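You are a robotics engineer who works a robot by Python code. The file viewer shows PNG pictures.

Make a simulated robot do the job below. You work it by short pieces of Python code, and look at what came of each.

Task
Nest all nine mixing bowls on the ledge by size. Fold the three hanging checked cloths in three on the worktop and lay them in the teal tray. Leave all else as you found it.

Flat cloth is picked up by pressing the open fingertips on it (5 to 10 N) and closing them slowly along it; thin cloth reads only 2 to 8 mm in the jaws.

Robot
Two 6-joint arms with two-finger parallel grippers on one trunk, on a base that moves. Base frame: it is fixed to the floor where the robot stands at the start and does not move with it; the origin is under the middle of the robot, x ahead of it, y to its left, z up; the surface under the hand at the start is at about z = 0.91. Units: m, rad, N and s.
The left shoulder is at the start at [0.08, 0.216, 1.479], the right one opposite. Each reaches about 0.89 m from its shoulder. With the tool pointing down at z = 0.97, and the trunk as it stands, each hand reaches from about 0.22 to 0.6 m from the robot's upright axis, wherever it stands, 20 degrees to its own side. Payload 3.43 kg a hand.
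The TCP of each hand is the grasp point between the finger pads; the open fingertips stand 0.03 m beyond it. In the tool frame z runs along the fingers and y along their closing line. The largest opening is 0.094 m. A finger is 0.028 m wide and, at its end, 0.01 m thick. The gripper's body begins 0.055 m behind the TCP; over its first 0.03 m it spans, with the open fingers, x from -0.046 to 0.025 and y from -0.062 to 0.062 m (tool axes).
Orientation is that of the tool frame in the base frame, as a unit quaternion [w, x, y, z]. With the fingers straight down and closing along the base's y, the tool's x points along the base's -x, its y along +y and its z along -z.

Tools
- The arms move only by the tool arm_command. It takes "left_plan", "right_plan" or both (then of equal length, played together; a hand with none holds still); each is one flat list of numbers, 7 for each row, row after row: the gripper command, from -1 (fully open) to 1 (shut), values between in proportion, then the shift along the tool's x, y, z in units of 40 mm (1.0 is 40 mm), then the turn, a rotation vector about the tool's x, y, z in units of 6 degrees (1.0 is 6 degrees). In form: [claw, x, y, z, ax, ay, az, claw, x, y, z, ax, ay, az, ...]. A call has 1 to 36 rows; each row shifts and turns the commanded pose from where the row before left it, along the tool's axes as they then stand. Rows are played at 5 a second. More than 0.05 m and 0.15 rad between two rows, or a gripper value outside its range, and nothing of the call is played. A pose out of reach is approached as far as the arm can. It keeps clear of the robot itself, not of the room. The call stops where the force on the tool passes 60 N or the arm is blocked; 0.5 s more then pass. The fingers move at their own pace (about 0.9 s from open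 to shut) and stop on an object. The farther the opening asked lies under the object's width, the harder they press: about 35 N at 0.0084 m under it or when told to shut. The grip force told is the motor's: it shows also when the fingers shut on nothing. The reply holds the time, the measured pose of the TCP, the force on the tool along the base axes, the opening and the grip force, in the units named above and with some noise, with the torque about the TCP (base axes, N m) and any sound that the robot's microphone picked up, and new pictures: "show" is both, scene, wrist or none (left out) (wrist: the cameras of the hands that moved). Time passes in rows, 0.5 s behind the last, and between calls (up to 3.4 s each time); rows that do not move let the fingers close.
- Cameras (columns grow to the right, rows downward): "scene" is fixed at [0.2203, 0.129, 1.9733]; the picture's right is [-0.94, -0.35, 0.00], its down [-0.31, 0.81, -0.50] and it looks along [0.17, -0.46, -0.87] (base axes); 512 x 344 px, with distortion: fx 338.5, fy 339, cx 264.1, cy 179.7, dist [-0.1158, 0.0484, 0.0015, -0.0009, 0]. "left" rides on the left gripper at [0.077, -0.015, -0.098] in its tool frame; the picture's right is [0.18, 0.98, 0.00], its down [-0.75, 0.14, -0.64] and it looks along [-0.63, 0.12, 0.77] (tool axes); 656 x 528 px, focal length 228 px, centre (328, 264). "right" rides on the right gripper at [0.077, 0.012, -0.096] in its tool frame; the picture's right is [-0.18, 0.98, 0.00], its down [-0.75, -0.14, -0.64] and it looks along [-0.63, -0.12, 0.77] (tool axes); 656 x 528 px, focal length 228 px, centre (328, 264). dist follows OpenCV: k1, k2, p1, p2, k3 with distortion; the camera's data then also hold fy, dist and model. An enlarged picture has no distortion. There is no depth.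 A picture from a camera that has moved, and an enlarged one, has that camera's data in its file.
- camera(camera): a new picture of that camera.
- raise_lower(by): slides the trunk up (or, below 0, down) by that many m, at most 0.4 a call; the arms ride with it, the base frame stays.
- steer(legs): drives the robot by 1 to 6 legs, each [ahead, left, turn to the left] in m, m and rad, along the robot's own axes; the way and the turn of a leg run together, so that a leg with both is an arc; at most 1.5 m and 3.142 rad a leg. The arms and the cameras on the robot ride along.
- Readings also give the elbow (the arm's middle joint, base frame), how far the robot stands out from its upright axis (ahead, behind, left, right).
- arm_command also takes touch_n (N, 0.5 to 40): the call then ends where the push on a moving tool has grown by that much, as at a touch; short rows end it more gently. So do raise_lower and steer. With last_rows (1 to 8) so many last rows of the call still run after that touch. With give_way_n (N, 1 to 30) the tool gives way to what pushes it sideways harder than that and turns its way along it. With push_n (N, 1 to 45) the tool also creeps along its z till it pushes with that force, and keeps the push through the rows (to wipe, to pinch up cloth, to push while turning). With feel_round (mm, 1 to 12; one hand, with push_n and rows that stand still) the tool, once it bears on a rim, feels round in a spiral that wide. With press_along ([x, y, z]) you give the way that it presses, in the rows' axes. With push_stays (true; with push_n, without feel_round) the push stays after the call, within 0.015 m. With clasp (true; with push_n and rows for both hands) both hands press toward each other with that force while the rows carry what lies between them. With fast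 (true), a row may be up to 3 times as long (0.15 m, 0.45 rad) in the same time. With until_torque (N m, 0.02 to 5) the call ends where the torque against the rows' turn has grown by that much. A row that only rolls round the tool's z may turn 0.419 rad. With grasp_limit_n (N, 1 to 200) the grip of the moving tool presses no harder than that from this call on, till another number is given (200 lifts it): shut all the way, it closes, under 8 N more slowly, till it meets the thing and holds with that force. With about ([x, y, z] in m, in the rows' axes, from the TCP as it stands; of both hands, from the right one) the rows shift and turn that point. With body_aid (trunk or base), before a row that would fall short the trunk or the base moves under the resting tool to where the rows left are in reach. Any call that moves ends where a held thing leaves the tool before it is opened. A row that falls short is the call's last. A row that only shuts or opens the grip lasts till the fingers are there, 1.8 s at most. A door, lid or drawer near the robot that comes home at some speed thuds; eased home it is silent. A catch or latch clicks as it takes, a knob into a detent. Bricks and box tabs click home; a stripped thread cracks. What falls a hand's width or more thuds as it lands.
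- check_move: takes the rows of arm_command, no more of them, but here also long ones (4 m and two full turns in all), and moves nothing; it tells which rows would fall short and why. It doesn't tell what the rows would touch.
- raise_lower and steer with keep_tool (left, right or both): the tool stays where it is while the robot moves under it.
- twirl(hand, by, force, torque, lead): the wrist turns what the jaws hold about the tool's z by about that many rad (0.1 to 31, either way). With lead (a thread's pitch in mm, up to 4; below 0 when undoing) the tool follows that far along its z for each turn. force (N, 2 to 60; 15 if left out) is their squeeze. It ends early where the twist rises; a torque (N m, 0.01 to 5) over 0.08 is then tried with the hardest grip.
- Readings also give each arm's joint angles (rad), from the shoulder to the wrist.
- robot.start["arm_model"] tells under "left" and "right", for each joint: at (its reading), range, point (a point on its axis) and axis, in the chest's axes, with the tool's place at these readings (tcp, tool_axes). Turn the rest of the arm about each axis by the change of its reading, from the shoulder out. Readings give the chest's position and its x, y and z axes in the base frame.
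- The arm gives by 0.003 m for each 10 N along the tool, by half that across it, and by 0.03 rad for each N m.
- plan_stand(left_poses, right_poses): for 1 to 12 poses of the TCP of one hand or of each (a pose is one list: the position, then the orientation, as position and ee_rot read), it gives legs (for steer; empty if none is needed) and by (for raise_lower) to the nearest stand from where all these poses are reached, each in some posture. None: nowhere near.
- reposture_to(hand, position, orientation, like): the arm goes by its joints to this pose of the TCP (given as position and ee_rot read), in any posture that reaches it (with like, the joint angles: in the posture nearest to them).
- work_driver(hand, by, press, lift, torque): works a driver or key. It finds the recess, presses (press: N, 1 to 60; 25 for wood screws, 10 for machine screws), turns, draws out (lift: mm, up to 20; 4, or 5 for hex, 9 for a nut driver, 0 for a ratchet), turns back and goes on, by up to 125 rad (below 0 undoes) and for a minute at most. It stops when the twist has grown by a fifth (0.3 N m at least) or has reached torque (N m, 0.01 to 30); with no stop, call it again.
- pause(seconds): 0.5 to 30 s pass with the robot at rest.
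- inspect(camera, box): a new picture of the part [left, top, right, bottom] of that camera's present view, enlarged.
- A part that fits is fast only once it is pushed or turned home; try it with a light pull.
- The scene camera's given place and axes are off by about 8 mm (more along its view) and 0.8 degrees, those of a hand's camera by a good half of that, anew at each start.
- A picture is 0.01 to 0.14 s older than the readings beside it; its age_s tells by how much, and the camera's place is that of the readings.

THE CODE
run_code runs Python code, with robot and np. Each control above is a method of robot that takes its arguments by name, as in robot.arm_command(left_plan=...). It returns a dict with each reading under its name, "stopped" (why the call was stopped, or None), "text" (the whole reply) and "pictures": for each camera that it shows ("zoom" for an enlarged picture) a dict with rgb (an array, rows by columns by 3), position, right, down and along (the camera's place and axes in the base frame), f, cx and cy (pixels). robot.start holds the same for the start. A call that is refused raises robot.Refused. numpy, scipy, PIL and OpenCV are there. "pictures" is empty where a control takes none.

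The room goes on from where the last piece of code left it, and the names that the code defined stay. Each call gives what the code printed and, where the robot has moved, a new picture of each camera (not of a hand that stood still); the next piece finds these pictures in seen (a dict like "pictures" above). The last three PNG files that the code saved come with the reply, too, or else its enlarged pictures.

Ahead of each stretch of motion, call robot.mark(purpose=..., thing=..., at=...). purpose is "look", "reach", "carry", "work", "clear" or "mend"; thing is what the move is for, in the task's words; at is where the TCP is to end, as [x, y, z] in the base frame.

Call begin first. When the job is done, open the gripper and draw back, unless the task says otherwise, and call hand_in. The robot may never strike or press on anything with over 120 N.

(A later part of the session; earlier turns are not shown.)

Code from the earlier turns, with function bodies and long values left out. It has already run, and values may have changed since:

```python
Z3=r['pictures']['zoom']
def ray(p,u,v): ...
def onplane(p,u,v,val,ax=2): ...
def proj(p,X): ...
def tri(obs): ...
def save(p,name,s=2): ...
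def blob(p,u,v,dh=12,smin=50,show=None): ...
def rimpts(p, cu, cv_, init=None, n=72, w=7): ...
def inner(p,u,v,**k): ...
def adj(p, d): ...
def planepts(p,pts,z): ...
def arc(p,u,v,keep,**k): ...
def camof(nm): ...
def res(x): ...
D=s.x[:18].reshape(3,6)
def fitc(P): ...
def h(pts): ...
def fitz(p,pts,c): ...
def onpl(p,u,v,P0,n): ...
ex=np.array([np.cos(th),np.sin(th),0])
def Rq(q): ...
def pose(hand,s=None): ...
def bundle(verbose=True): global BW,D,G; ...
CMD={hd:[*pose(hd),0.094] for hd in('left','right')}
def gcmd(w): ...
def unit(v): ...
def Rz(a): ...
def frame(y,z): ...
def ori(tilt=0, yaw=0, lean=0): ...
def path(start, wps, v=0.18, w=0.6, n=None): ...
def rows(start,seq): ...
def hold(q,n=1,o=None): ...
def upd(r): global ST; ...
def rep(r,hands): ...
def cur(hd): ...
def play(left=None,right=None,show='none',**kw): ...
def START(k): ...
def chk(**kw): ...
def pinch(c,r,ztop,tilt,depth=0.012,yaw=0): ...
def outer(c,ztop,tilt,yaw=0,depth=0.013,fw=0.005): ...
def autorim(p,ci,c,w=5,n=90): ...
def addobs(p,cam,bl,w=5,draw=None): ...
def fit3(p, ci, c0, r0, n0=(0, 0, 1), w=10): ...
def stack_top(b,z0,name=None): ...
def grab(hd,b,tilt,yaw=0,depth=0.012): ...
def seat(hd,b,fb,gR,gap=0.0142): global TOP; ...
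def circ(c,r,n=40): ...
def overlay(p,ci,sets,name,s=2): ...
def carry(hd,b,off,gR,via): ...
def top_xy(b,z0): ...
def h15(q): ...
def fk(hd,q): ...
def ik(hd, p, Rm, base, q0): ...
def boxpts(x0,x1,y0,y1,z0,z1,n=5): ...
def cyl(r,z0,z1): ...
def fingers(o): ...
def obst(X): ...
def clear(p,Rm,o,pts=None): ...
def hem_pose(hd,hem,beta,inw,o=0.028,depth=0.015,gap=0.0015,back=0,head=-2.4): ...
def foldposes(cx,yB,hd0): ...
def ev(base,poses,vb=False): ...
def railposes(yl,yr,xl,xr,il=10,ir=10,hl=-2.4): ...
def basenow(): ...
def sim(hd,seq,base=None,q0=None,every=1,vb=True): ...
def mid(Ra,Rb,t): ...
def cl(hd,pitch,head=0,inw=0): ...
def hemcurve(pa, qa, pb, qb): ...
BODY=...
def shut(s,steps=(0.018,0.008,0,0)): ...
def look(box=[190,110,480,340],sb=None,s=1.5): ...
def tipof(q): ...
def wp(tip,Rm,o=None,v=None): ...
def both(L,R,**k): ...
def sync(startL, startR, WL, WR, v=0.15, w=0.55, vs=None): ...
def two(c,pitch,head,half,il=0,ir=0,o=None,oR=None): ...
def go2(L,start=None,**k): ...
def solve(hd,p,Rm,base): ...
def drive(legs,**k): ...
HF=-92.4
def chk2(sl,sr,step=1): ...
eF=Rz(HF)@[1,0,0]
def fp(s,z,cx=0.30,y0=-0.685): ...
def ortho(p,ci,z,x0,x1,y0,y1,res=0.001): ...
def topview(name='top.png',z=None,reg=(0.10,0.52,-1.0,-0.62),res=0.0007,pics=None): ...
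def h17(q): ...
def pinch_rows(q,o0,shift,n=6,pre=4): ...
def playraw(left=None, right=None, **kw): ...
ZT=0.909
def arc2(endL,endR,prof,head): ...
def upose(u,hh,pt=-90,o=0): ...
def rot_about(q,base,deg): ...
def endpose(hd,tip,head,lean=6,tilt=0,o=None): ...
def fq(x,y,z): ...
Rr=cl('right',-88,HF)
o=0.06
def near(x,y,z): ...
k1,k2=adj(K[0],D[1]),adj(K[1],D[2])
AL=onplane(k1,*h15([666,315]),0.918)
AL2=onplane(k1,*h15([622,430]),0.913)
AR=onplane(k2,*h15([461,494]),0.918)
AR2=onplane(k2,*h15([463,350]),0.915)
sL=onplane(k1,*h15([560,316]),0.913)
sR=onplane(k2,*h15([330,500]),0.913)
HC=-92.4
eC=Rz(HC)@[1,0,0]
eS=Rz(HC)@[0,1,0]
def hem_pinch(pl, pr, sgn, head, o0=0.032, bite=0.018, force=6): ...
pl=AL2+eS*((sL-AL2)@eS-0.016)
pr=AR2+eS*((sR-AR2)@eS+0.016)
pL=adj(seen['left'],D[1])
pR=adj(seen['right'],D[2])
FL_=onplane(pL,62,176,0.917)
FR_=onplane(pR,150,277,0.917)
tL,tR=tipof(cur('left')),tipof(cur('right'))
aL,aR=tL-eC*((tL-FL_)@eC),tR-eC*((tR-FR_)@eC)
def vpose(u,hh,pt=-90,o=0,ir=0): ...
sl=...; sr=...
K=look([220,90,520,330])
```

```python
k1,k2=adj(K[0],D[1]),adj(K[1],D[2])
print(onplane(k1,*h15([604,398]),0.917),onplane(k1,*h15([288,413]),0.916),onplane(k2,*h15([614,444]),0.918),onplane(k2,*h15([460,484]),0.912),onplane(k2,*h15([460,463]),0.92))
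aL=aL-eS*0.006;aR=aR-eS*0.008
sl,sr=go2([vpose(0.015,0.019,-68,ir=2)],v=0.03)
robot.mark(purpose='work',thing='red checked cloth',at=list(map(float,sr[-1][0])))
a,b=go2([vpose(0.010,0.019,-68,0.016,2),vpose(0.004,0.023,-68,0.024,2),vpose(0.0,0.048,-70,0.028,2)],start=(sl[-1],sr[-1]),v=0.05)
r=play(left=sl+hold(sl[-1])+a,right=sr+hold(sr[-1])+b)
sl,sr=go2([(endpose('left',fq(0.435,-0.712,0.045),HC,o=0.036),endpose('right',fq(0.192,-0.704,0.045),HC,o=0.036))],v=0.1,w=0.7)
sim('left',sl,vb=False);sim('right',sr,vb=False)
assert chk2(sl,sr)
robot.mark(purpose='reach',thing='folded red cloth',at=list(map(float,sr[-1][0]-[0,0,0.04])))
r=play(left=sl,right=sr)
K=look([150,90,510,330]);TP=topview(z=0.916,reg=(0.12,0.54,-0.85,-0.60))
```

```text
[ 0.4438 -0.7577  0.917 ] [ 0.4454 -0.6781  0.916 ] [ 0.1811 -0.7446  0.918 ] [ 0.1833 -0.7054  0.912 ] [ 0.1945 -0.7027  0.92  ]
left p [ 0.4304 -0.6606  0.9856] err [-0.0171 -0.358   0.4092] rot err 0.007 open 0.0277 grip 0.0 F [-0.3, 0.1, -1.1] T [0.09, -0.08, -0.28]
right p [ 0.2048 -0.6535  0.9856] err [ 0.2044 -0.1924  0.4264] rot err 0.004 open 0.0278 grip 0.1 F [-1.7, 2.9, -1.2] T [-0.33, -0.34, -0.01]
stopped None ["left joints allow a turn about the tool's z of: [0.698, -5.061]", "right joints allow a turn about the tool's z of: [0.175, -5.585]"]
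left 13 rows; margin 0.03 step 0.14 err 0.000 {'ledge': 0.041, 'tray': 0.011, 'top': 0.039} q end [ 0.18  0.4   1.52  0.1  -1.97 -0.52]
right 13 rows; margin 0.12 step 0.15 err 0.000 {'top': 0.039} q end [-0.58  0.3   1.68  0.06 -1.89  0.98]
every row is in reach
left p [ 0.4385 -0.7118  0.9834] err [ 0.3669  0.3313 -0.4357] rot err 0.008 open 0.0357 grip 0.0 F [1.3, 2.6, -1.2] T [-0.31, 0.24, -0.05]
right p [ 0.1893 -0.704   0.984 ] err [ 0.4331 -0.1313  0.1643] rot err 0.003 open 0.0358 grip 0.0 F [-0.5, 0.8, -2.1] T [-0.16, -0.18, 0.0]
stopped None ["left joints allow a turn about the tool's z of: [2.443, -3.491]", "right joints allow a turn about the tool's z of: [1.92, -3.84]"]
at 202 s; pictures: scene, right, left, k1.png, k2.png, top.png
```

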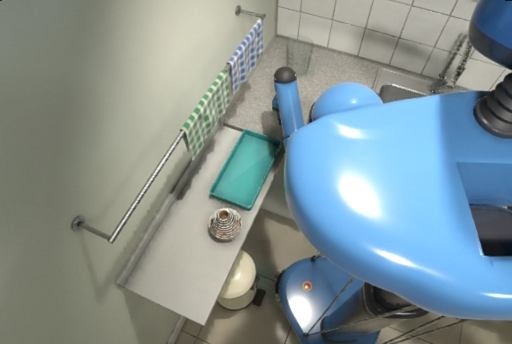

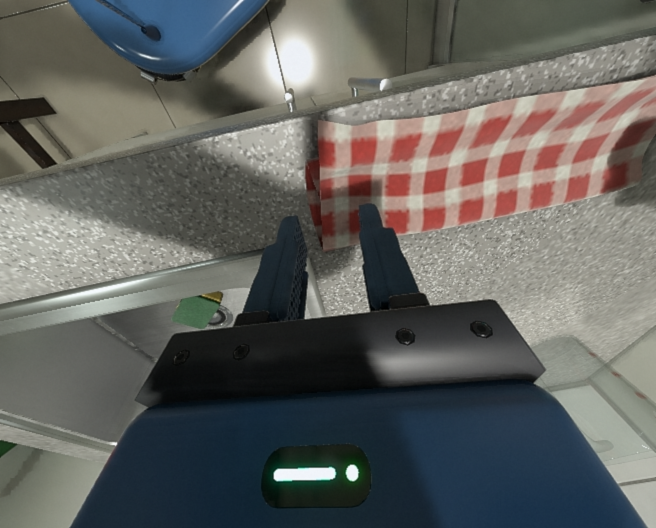

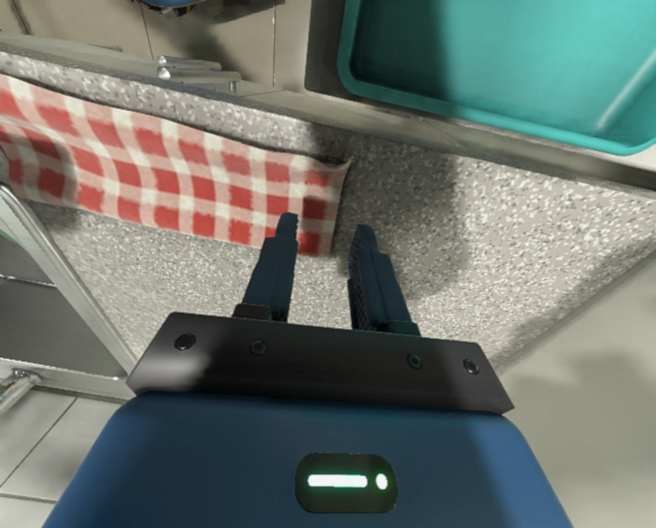

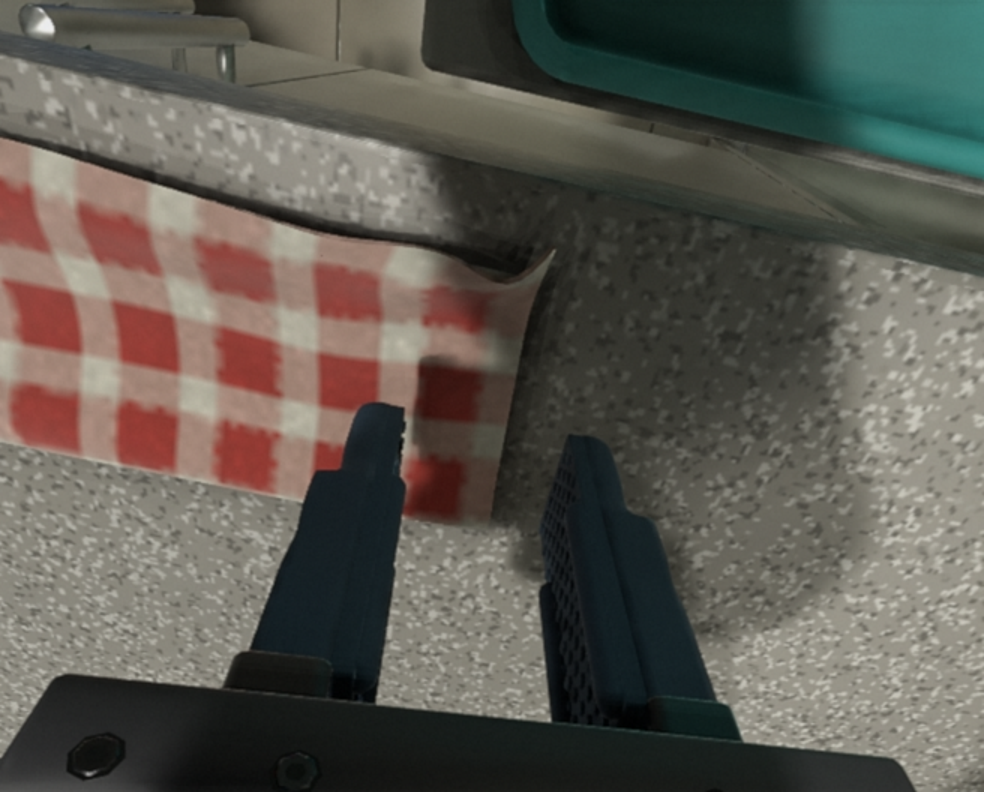

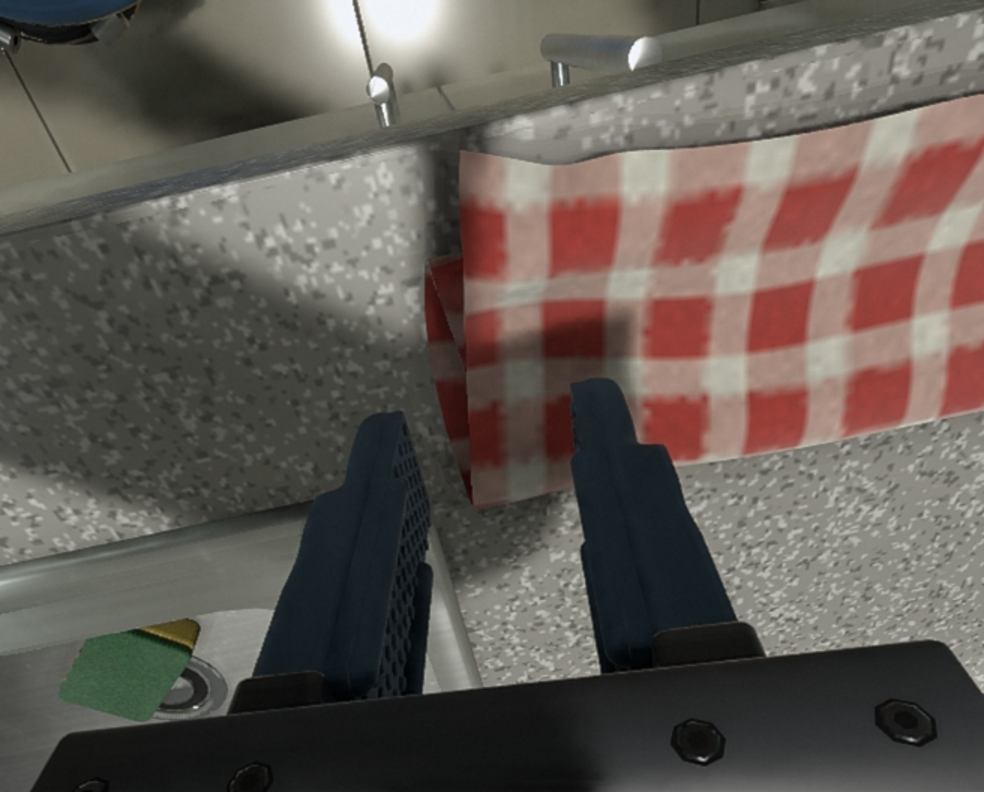

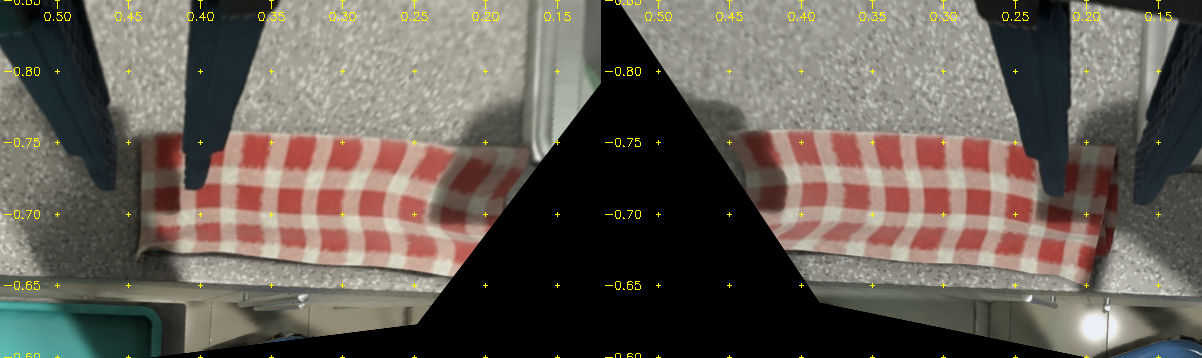

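```python
k1,k2=adj(K[0],D[1]),adj(K[1],D[2])
EL=onplane(k1,*h15([508,410]),0.917);ER=onplane(k2,*h15([440,400]),0.912);print(EL,ER,onplane(k2,*h15([467,390]),0.92))
def end_pinch(pl,pr,head,o0=0.038,bl=0.019,br=0.019,force=8,lean=6):
    s=Rz(head)@[0,1,0]
    gl=np.array(pl)-s*(bl-o0/2);gr=np.array(pr)+s*(br-o0/2);gl[2]=gr[2]=ZT+0.011
    W=[(endpose('left',gl+[0,0,0.012],head,lean,0,o0),endpose('right',gr+[0,0,0.012],head,lean,0,o0)),(endpose('left',gl,head,lean,0,o0),endpose('right',gr,head,lean,0,o0))]
    sl,sr=go2(W,v=0.07)
    assert chk2(sl,sr)
    r=play(left=sl,right=sr)
    r=playraw(left=pinch_rows(CMD['left'],o0,-s,pre=4),right=pinch_rows(CMD['right'],o0,s,pre=4),push_n=force)
    print(tipof(cur('left')),tipof(cur('right')))
    a,b=cur('left'),cur('right');dzs=(0.002,0.004,0.007,0.013,0.022,0.03)
    return play(left=[[a[0]+[0,0,dz]+s*dz*0.2,a[1],0.0] for dz in dzs],right=[[b[0]+[0,0,dz]-s*dz*0.2,b[1],0.0] for dz in dzs])
HE=-93
pl=np.array([EL[0],-0.717,0]);pr=np.array([ER[0],-0.708,0])
robot.mark(purpose='reach',thing='folded red cloth',at=[float(pr[0]),float(pr[1]),0.942])
r=end_pinch(pl,pr,HE,br=0.024)
K=look([180,120,480,340])
```

```text
[ 0.4412 -0.7123  0.917 ] [ 0.1789 -0.7097  0.912 ] [ 0.1877 -0.7048  0.92  ]
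every row is in reach
left p [ 0.4439 -0.7179  0.9503] err [-0.4515 -0.7359  0.4643] rot err 0.008 open 0.0378 grip 0.0 F [1.6, 1.5, -0.4] T [-0.13, 0.27, -0.12]
right p [ 0.1801 -0.7081  0.9493] err [-0.7061 -0.0024 -0.5357] rot err 0.003 open 0.0378 grip 0.0 F [-1.5, -1.6, -0.8] T [0.17, -0.23, -0.02]
stopped None ["left joints allow a turn about the tool's z of: [2.443, -3.491]", "right joints allow a turn about the tool's z of: [1.92, -3.84]"]
left p [ 0.4252 -0.7161  0.9431] err [-1.6755  0.1482 -6.7357] rot err 0.004 open 0.008 grip 7.8 F [3.8, 0.3, 8.0] T [0.19, 0.22, -0.05]
right p [ 0.1984 -0.7082  0.9433] err [ 0.1179  0.8134 -6.5357] rot err 0.007 open 0.0074 grip 9.9 F [-2.7, -1.0, 6.9] T [-0.04, -0.25, 0.05]
stopped None ["left joints allow a turn about the tool's z of: [2.443, -3.491]", "right joints allow a turn about the tool's z of: [1.92, -3.84]"]
[ 0.4222 -0.716   0.9133] [ 0.2015 -0.7085  0.9135]
left p [ 0.43   -0.7164  0.9678] err [-1.1918  0.014  -5.3   ] rot err 0.010 open 0.0021 grip 34.3 F [-3.1, 1.3, 0.4] T [-0.07, 0.32, -0.13]
right p [ 0.1936 -0.7084  0.9702] err [ 1.1918 -0.514  -3.1   ] rot err 0.002 open 0.003 grip 35.0 F [1.5, -0.7, -0.6] T [-0.02, -0.42, 0.03]
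stopped None ["left joints allow a turn about the tool's z of: [2.443, -3.491]", "right joints allow a turn about the tool's z of: [1.92, -3.84]"]
at 208 s; pictures: scene, right, left, k1.png, k2.png
```

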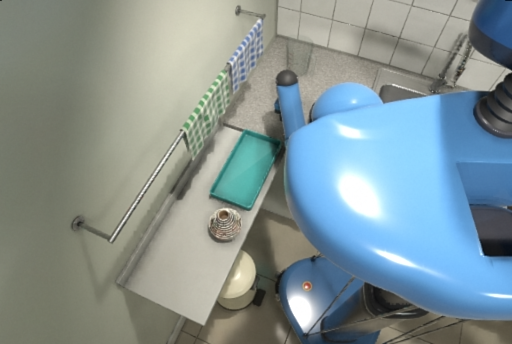

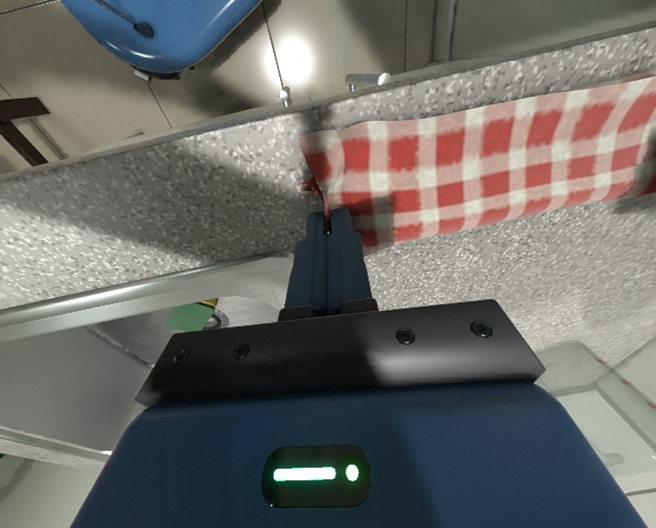

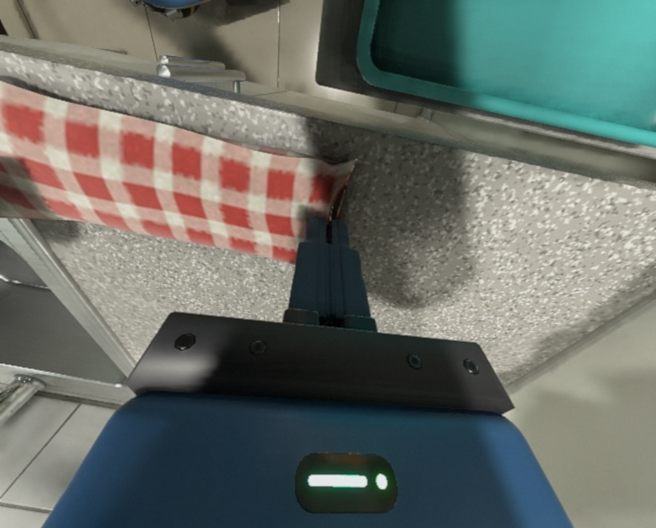

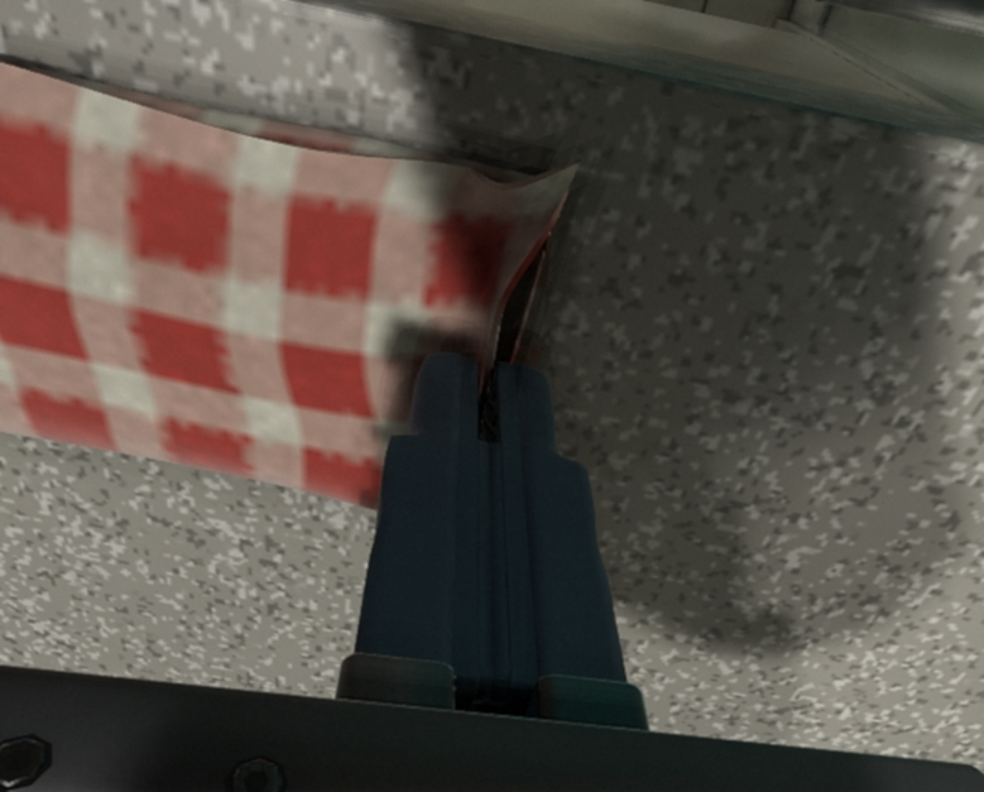

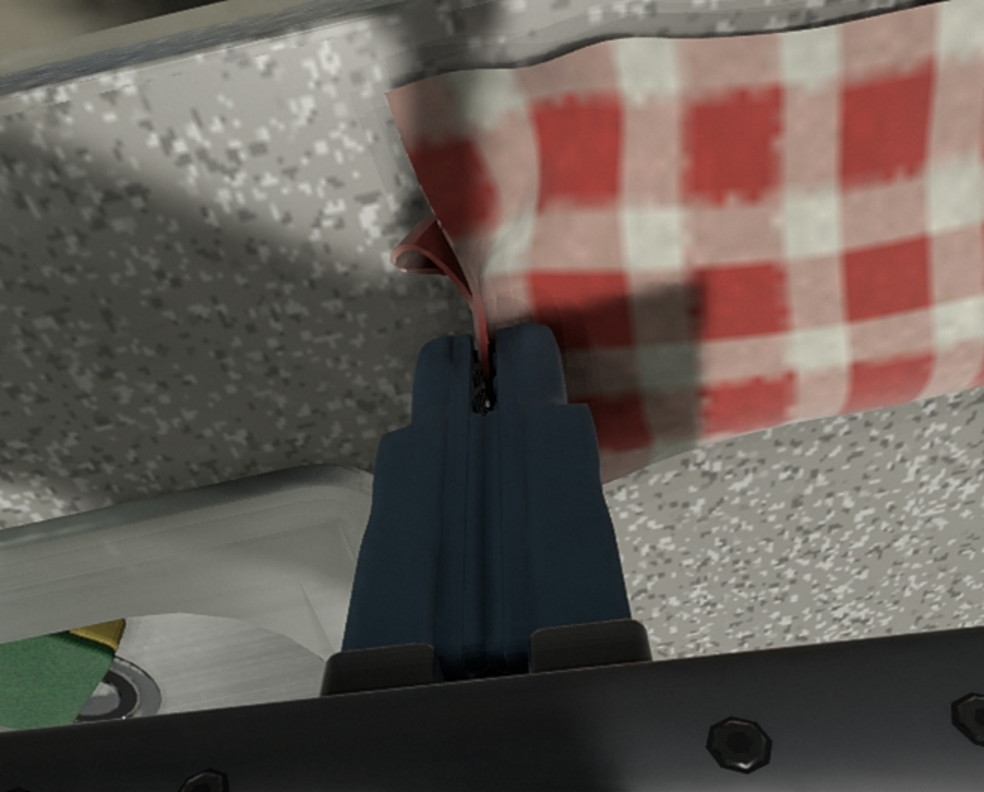

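```python
X1=robot.inspect(camera='left',box=[295,150,385,250])['pictures']['zoom'];X2=robot.inspect(camera='right',box=[560,55,656,215])['pictures']['zoom'];X3=robot.inspect(camera='right',box=[280,150,370,240])['pictures']['zoom']
g=lambda p:(255*(p['rgb']/255.)**0.6)
save(g(X1),'k1.png',1.5);save(g(X2),'k2.png',1.5);save(g(X3),'k3.png',1.5)
```

```text
at 208 s; pictures: k1.png, k2.png, k3.png
```

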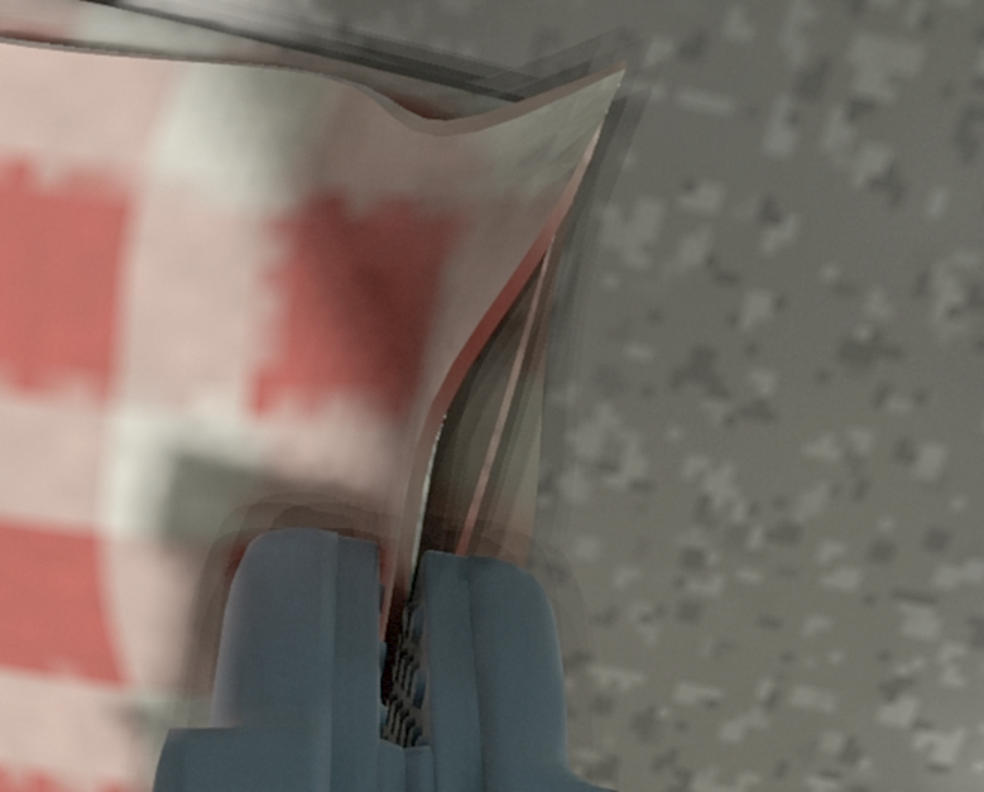

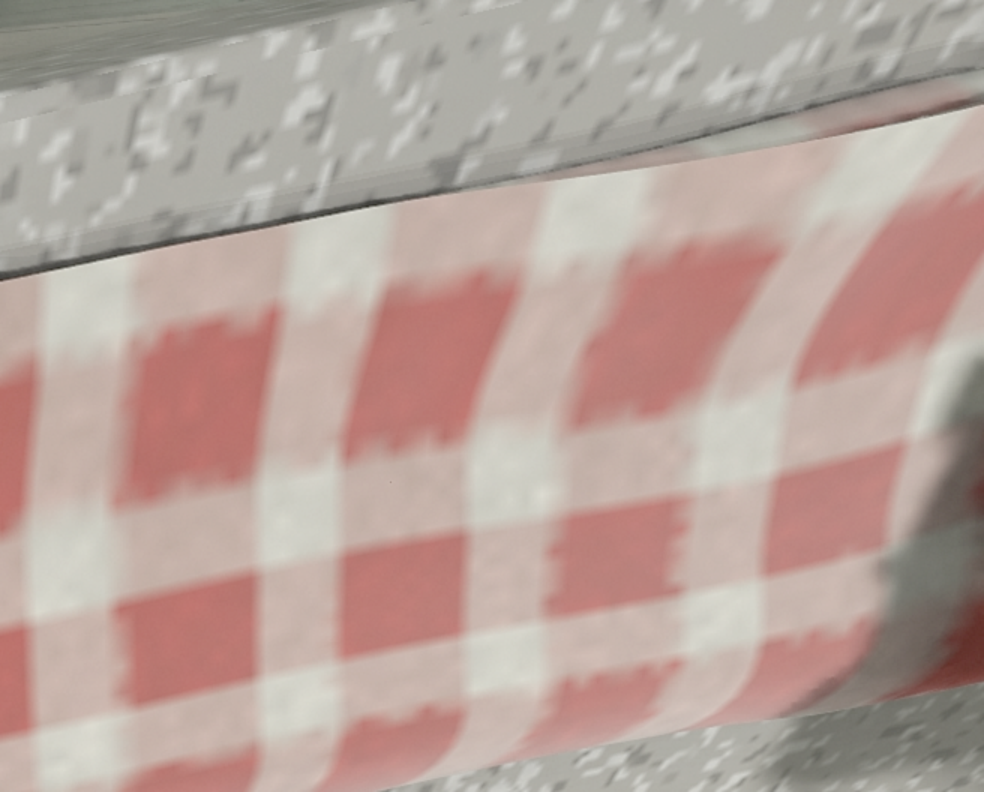

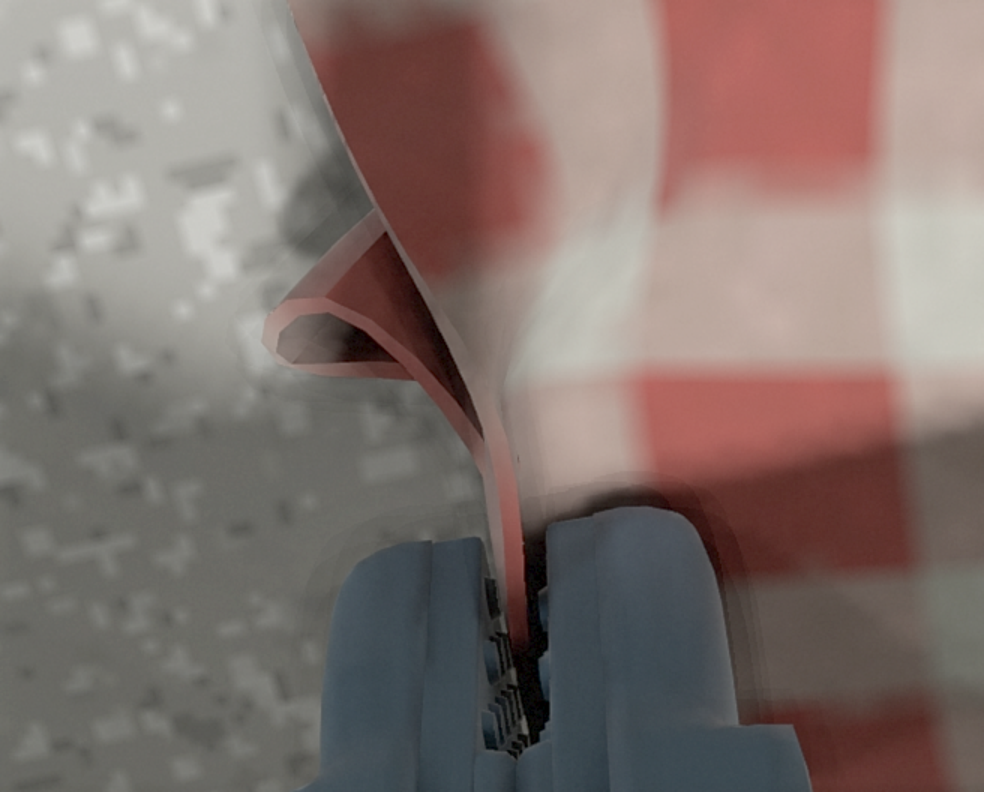

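```python
s_=Rz(HE)@[0,1,0];o0=0.044;bl=0.030
pl=np.array([0.441,-0.717,ZT+0.011]);gl=pl-s_*(bl-o0/2)
t0=tipof(cur('left'));R0=cur('left')[1]
robot.mark(purpose='mend',thing='folded red cloth',at=list(map(float,gl+[0,0,0.02])))
sl=path(cur('left'),[wp(t0+[0.002,0,-0.012],R0,0.0),wp(t0+[0.005,0,-0.014],R0,0.016),endpose('left',gl+[0,0,0.012],HE,3,0,o0)],v=0.04)
r=play(left=sl)
K=look([180,120,480,340])
```

```text
left p [ 0.4358 -0.7171  0.963 ] err [ 1.2211 -0.4365  1.0411] rot err 0.011 open 0.0442 grip 0.0 F [0.8, 1.2, -0.9] T [-0.22, 0.22, -0.11]
stopped None ["left joints allow a turn about the tool's z of: [2.443, -3.491]"]
at 209 s; pictures: scene, left, k1.png, k2.png
```

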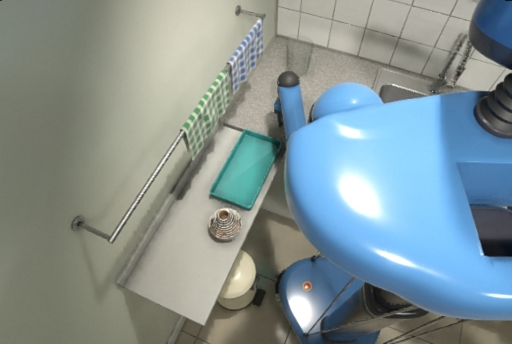

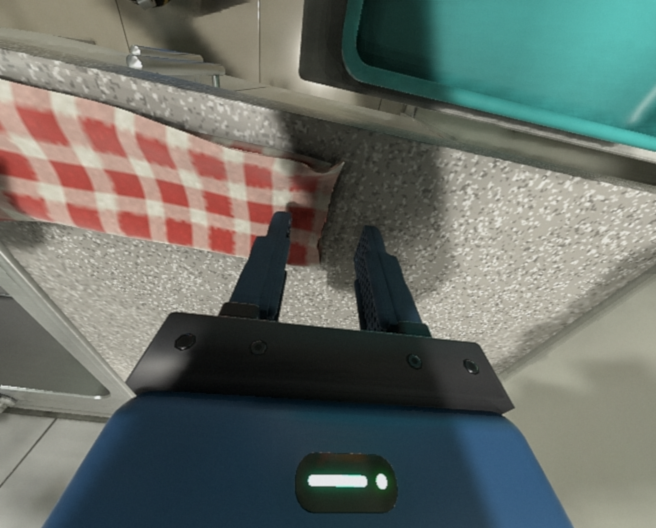

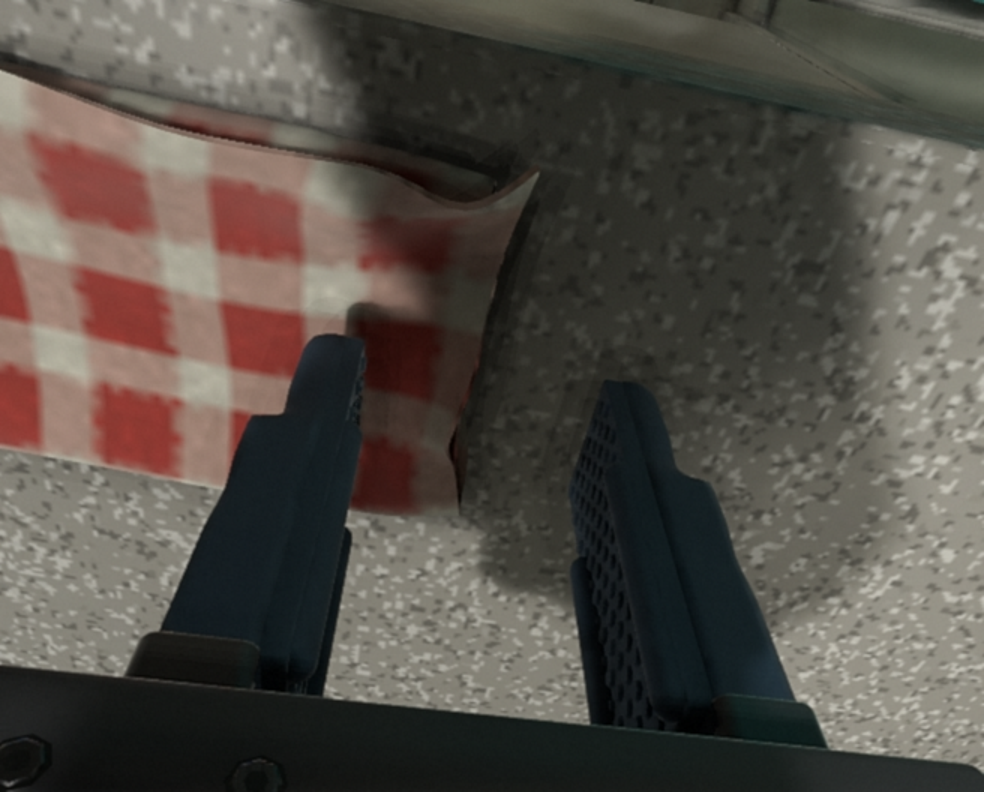

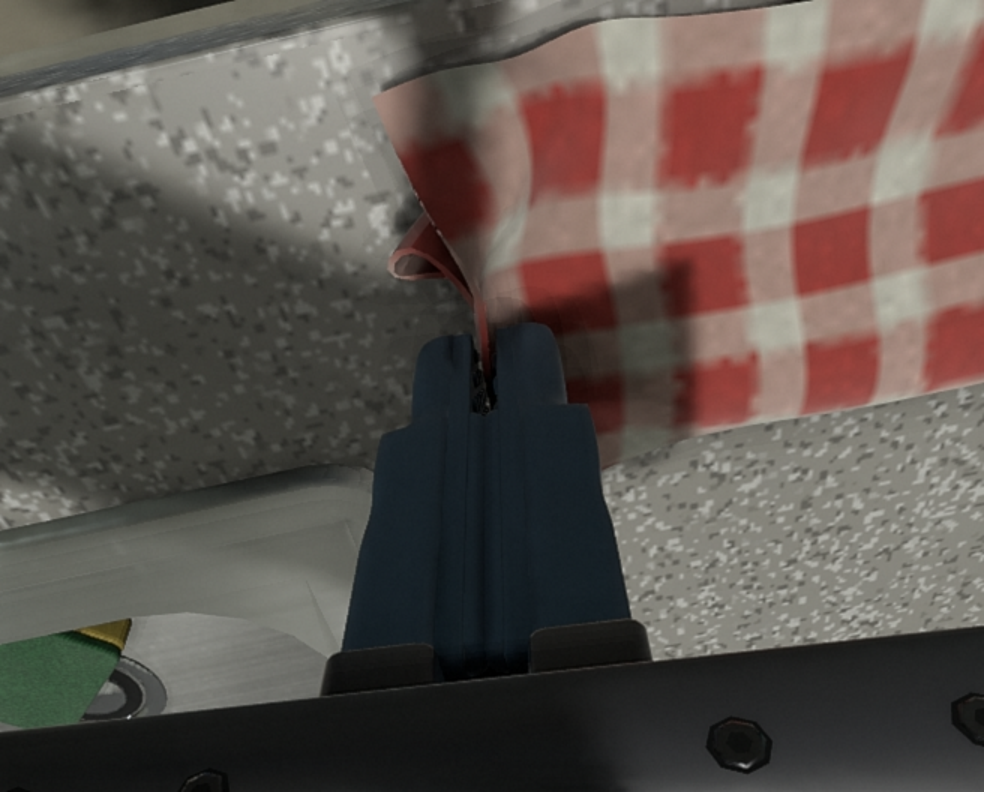

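```python
k1=adj(K[0],D[1]);EL=onplane(k1,*h15([472,380]),0.917);print(EL,onplane(k1,*h15([460,512]),0.916),onplane(k1,*h15([495,180]),0.915))
gl=np.array([EL[0],-0.717,ZT+0.010])-s_*(bl-o0/2)
robot.mark(purpose='mend',thing='folded red cloth',at=list(map(float,gl+[0,0,0.023])))
r=play(left=path(cur('left'),[endpose('left',gl,HE,3,0,o0)],v=0.05))
r=playraw(left=pinch_rows(CMD['left'],o0,-s_,n=8,pre=5),push_n=10)
print(tipof(cur('left')))
a=cur('left');dzs=(0.002,0.004,0.007,0.013,0.022,0.032)
r=play(left=[[a[0]+[0,0,dz]+s_*dz*0.2,a[1],0.0] for dz in dzs])
X1=robot.inspect(camera='left',box=[275,140,405,260])['pictures']['zoom'];save(g(X1),'k1.png',1.5)
```

```text
[ 0.4329 -0.7164  0.917 ] [ 0.4348 -0.7547  0.916 ] [ 0.4317 -0.6755  0.915 ]
left p [ 0.4266 -0.7161  0.9483] err [ 0.101   0.5635 -0.6589] rot err 0.006 open 0.0442 grip 0.1 F [2.4, 0.2, 0.6] T [0.08, 0.29, 0.05]
stopped None ["left joints allow a turn about the tool's z of: [2.443, -3.491]"]
left p [ 0.4074 -0.7159  0.9426] err [ 1.3729 -0.3094 -6.3589] rot err 0.008 open 0.0069 grip 4.3 F [3.7, 1.5, 9.3] T [-0.14, 0.16, 0.06]
stopped None ["left joints allow a turn about the tool's z of: [2.443, -3.491]"]
[ 0.4058 -0.716   0.9126]
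left p [ 0.4124 -0.7161  0.9709] err [-1.3912  0.135  -3.7   ] rot err 0.000 open 0.0026 grip 34.3 F [1.2, 0.5, -1.4] T [-0.03, 0.24, -0.13]
stopped None ["left joints allow a turn about the tool's z of: [2.443, -3.491]"]
at 215 s; pictures: scene, left, k1.png
```

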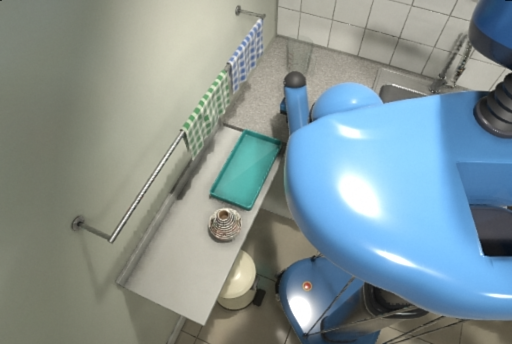

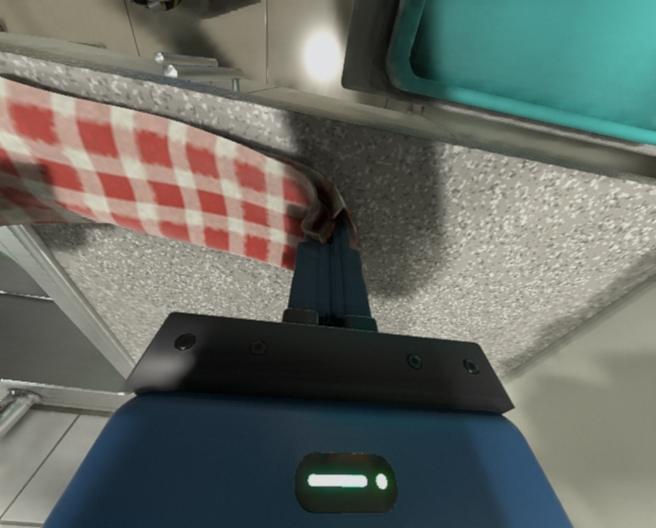

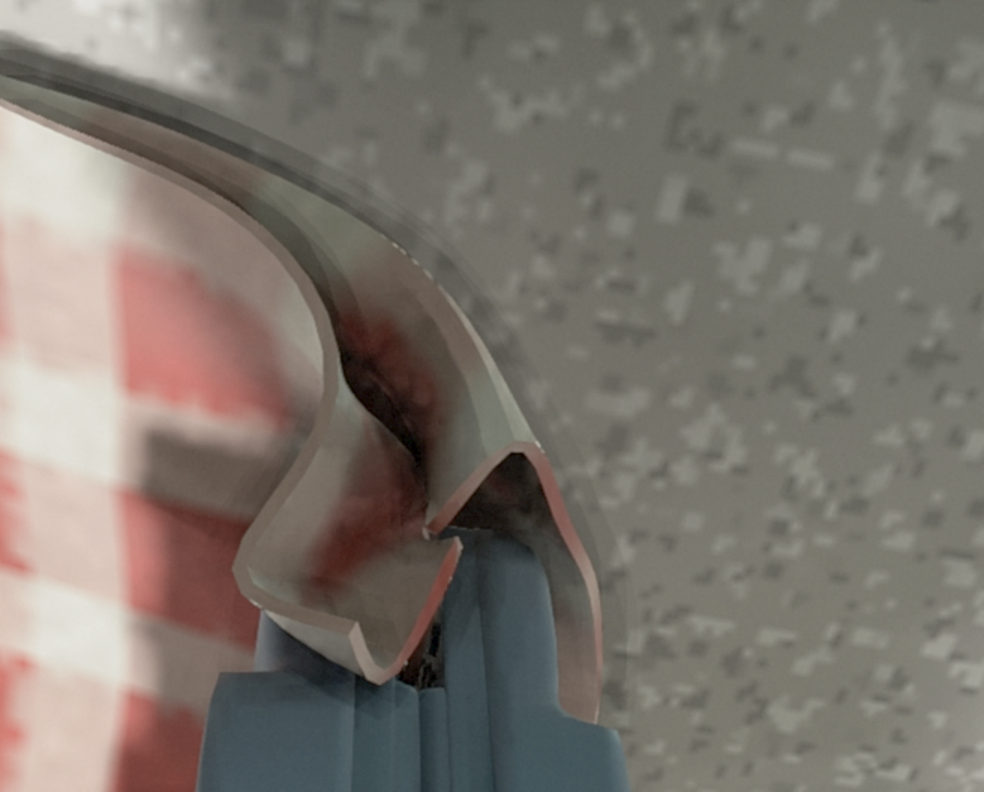

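```python
def trunk(by):
    r=robot.raise_lower(by=by);upd(r)
    for hd in CMD: CMD[hd]=cur(hd)
    print(r['stopped'],np.round(basenow(),4),tipof(cur('left')),tipof(cur('right')),r['left_opening'],r['right_opening']);return r
robot.mark(purpose='carry',thing='folded red cloth',at=[0.51,-0.6,0.95])
r=trunk(0.07)
K=[robot.inspect(camera='left',box=[0,60,400,330])['pictures']['zoom'],robot.inspect(camera='right',box=[256,40,656,310])['pictures']['zoom']];save(K[0],'k1.png',1.5);save(K[1],'k2.png',1.5)
```

```text
None [ -0.0093  -0.2834 -70.9798   1.5032] [ 0.4105 -0.7155  1.0098] [ 0.1953 -0.7082  1.009 ] 0.0026 0.003
at 217 s; pictures: scene, right, left, k1.png, k2.png
```

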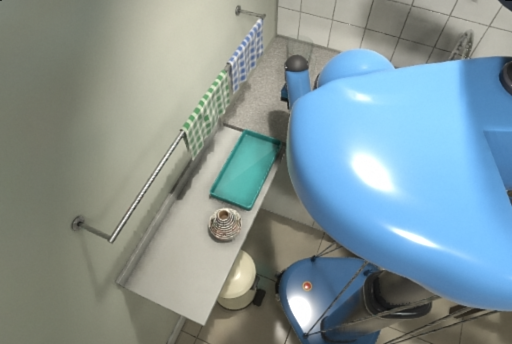

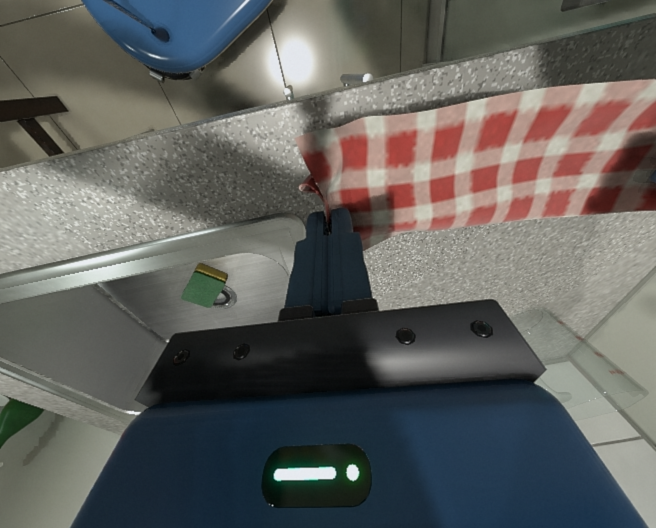

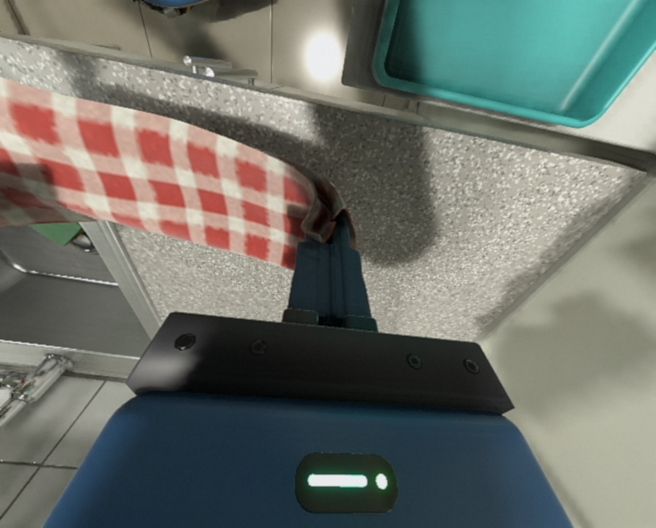

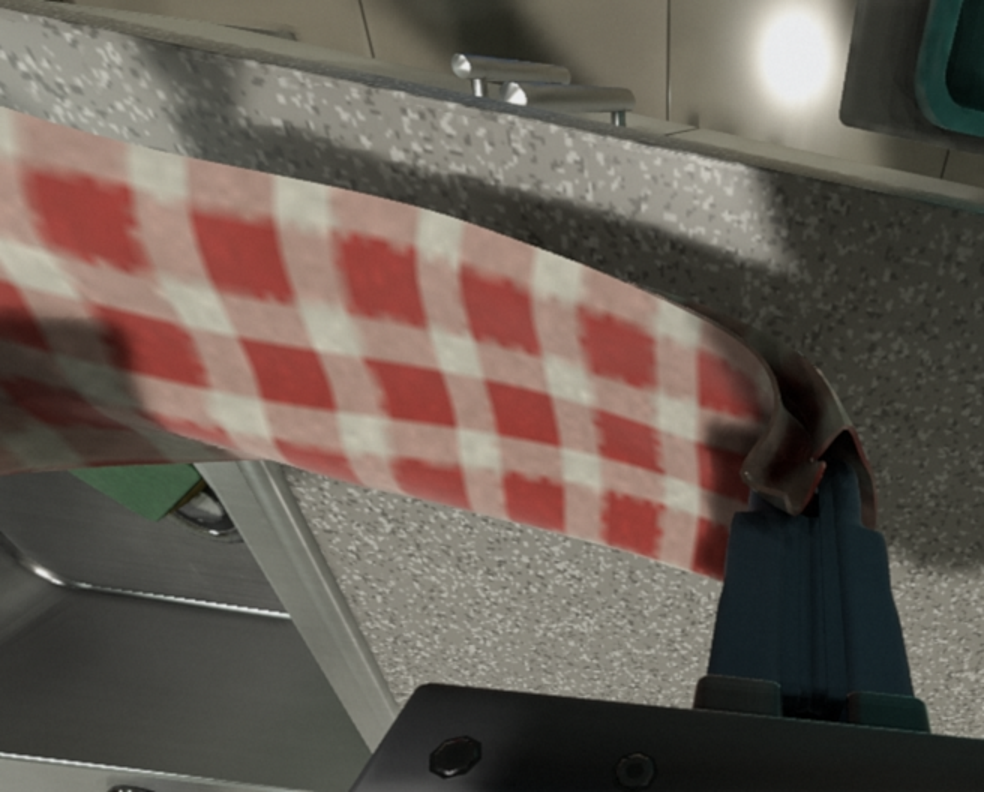

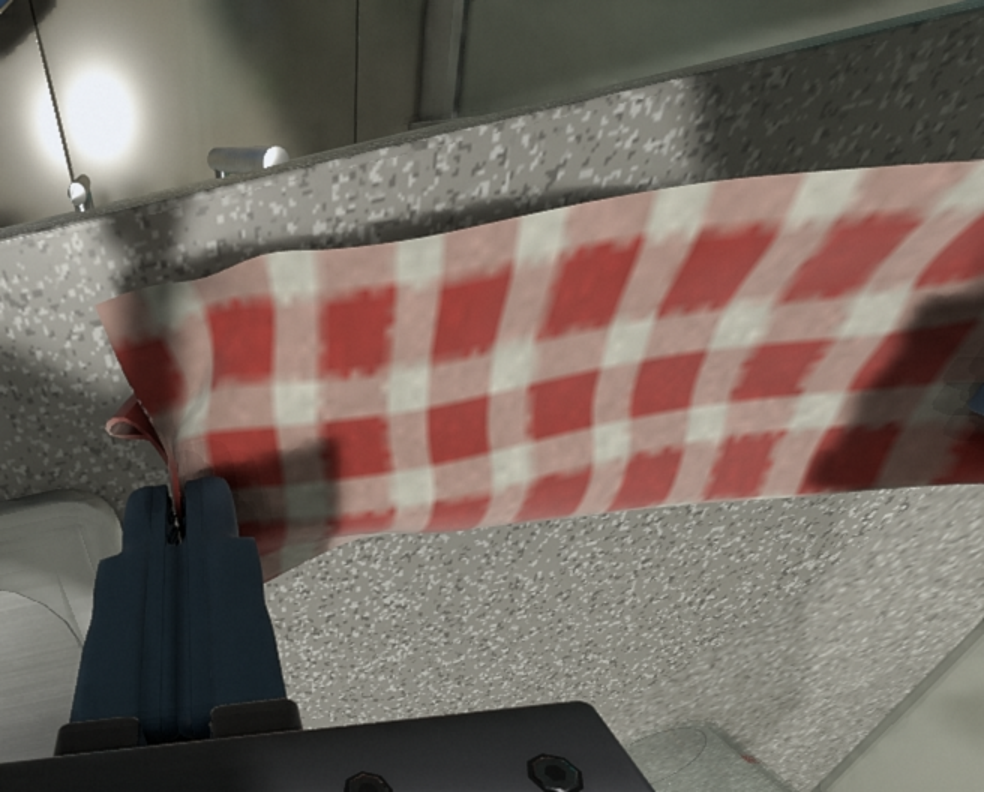

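```python
def ends(c,head,half,tilt=0,ll=3,lr=6,o=None):
    e=Rz(head)@[0,half,0];c=np.array(c,float)
    return endpose('left',c+e,head,ll,tilt,o),endpose('right',c-e,head,lr,tilt,o)
B0=basenow();HT=-22;dturn=HT-B0[2];B1_=(B0[0],B0[1],HT,B0[3])
tgt=ends((0.50,-0.50,1.025),-10,0.1095,8)
pre=[rot_about(q,B0,-dturn) for q in tgt];print(tipof(pre[0]),tipof(pre[1]))
sl,sr=go2([tuple(pre)],v=0.11,w=0.45)
ql=sim('left',sl,vb=False);qr=sim('right',sr,vb=False)
for hd,q,qq in(('left',sl[-1],ql),('right',sr[-1],qr)):
    for d in(dturn*0.6,dturn*0.8,dturn): sim(hd,[rot_about(q,B0,d)],(B0[0],B0[1],B0[2]+d,B0[3]),qq,vb=False)
a,b=go2([ends((0.514,-0.49,0.98),-2.4,0.1095,3),ends((0.514,-0.49,0.925),-2.4,0.1095,0)],start=(list(tgt[0][:2])+[0],list(tgt[1][:2])+[0]))
sim('left',a,B1_,ql,vb=False);sim('right',b,B1_,qr,vb=False)
chk2(sl+[list(rot_about(q,B0,-dturn)) for q in a[::2]+a[-1:]],sr+[list(rot_about(q,B0,-dturn)) for q in b[::2]+b[-1:]])
```

```text
[ 0.2554 -0.7534  1.025 ] [ 0.0677 -0.8662  1.025 ]
left 11 rows; margin 0.09 step 0.10 err 0.000 {} q end [-0.27  0.25  1.74 -0.02 -1.84  0.47]
right 11 rows; margin 0.17 step 0.10 err 0.000 {} q end [-0.14  0.37  1.57  0.12 -1.8  -0.02]
left 1 rows; margin 0.16 step 0.00 err 0.000 {} q end [-0.27  0.25  1.74 -0.02 -1.84  0.47]
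left 1 rows; margin 0.16 step 0.00 err 0.000 {} q end [-0.27  0.25  1.74 -0.02 -1.84  0.47]
left 1 rows; margin 0.16 step 0.00 err 0.000 {} q end [-0.27  0.25  1.74 -0.02 -1.84  0.47]
right 1 rows; margin 0.21 step 0.00 err 0.000 {} q end [-0.14  0.37  1.57  0.12 -1.8  -0.02]
right 1 rows; margin 0.21 step 0.00 err 0.000 {} q end [-0.14  0.37  1.57  0.12 -1.8  -0.02]
right 1 rows; margin 0.21 step 0.00 err 0.000 {} q end [-0.14  0.37  1.57  0.12 -1.8  -0.02]
left 5 rows; margin 0.18 step 0.10 err 0.000 {'stack': 0.037, 'ledge': 0.016, 'tray': 0.0} q end [-0.21  0.27  1.4   0.04 -1.65  0.56]
right 5 rows; margin 0.24 step 0.18 err 0.000 {'ledge': 0.016, 'tray': 0.0, 'top': 0.033} q end [-0.18  0.55  0.96  0.1  -1.53 -0.17]
every row is in reach
at 217 s; pictures: scene
```

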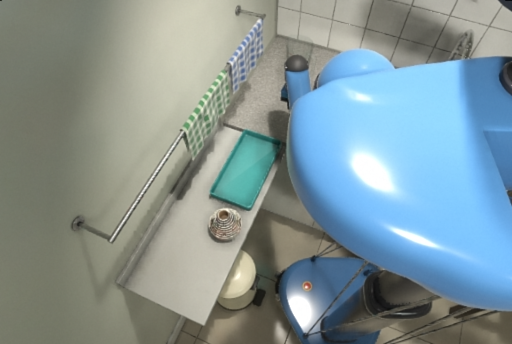

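```python
z3=adj(Z3,D[0]);fb_=onplane(z3,362,147,0.912);print(fb_,[onpl(z3,*q,fb_,ex) for q in([388,141],[420,80],[418,52])])
sp=onpl(z3,388,141,fb_,ex)
X=np.vstack([BODY,fingers(0.003)])@sr[-1][1].T+sr[-1][0];dmin=np.linalg.norm(X[:,:2]-sp[:2],axis=1).min();print(dmin)
assert dmin>0.05
robot.mark(purpose='carry',thing='folded red cloth',at=[0.51,-0.6,0.955])
r=play(left=sl,right=sr)
r=drive([[0,0,np.radians(dturn)]])
TP=topview(z=0.938,reg=(0.38,0.68,-0.70,-0.28))
```

```text
[-0.1294 -1.1788  0.912 ] [array([-0.1209, -0.9771,  1.1129]), array([-0.1233, -1.035 ,  1.2458]), array([-0.1301, -1.1963,  1.2133])]
0.14505312921596847
left p [ 0.2551 -0.7499  1.0552] err [ 0.533  -0.8933  0.5327] rot err 0.010 open 0.0026 grip 34.5 F [1.7, 0.0, 1.4] T [-0.07, 0.31, -0.11]
right p [ 0.0624 -0.8644  1.055 ] err [-0.4935 -0.1322  0.4547] rot err 0.004 open 0.0029 grip 35.0 F [-0.2, -1.2, 0.2] T [0.21, -0.01, -0.03]
stopped None ["left joints allow a turn about the tool's z of: [3.491, -2.443]", "right joints allow a turn about the tool's z of: [2.967, -2.967]"]
None [-0.0103, -0.2839, -0.356] [ -0.0086  -0.2824 -20.2616   1.5032] [ 0.5187 -0.3732  1.0547] [ 0.4864 -0.5949  1.0547] 0.0026 0.0029
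['stands out: [0.61, 0.38, 0.36, 0.34]']
at 222 s; pictures: scene, right, left, top.png
```

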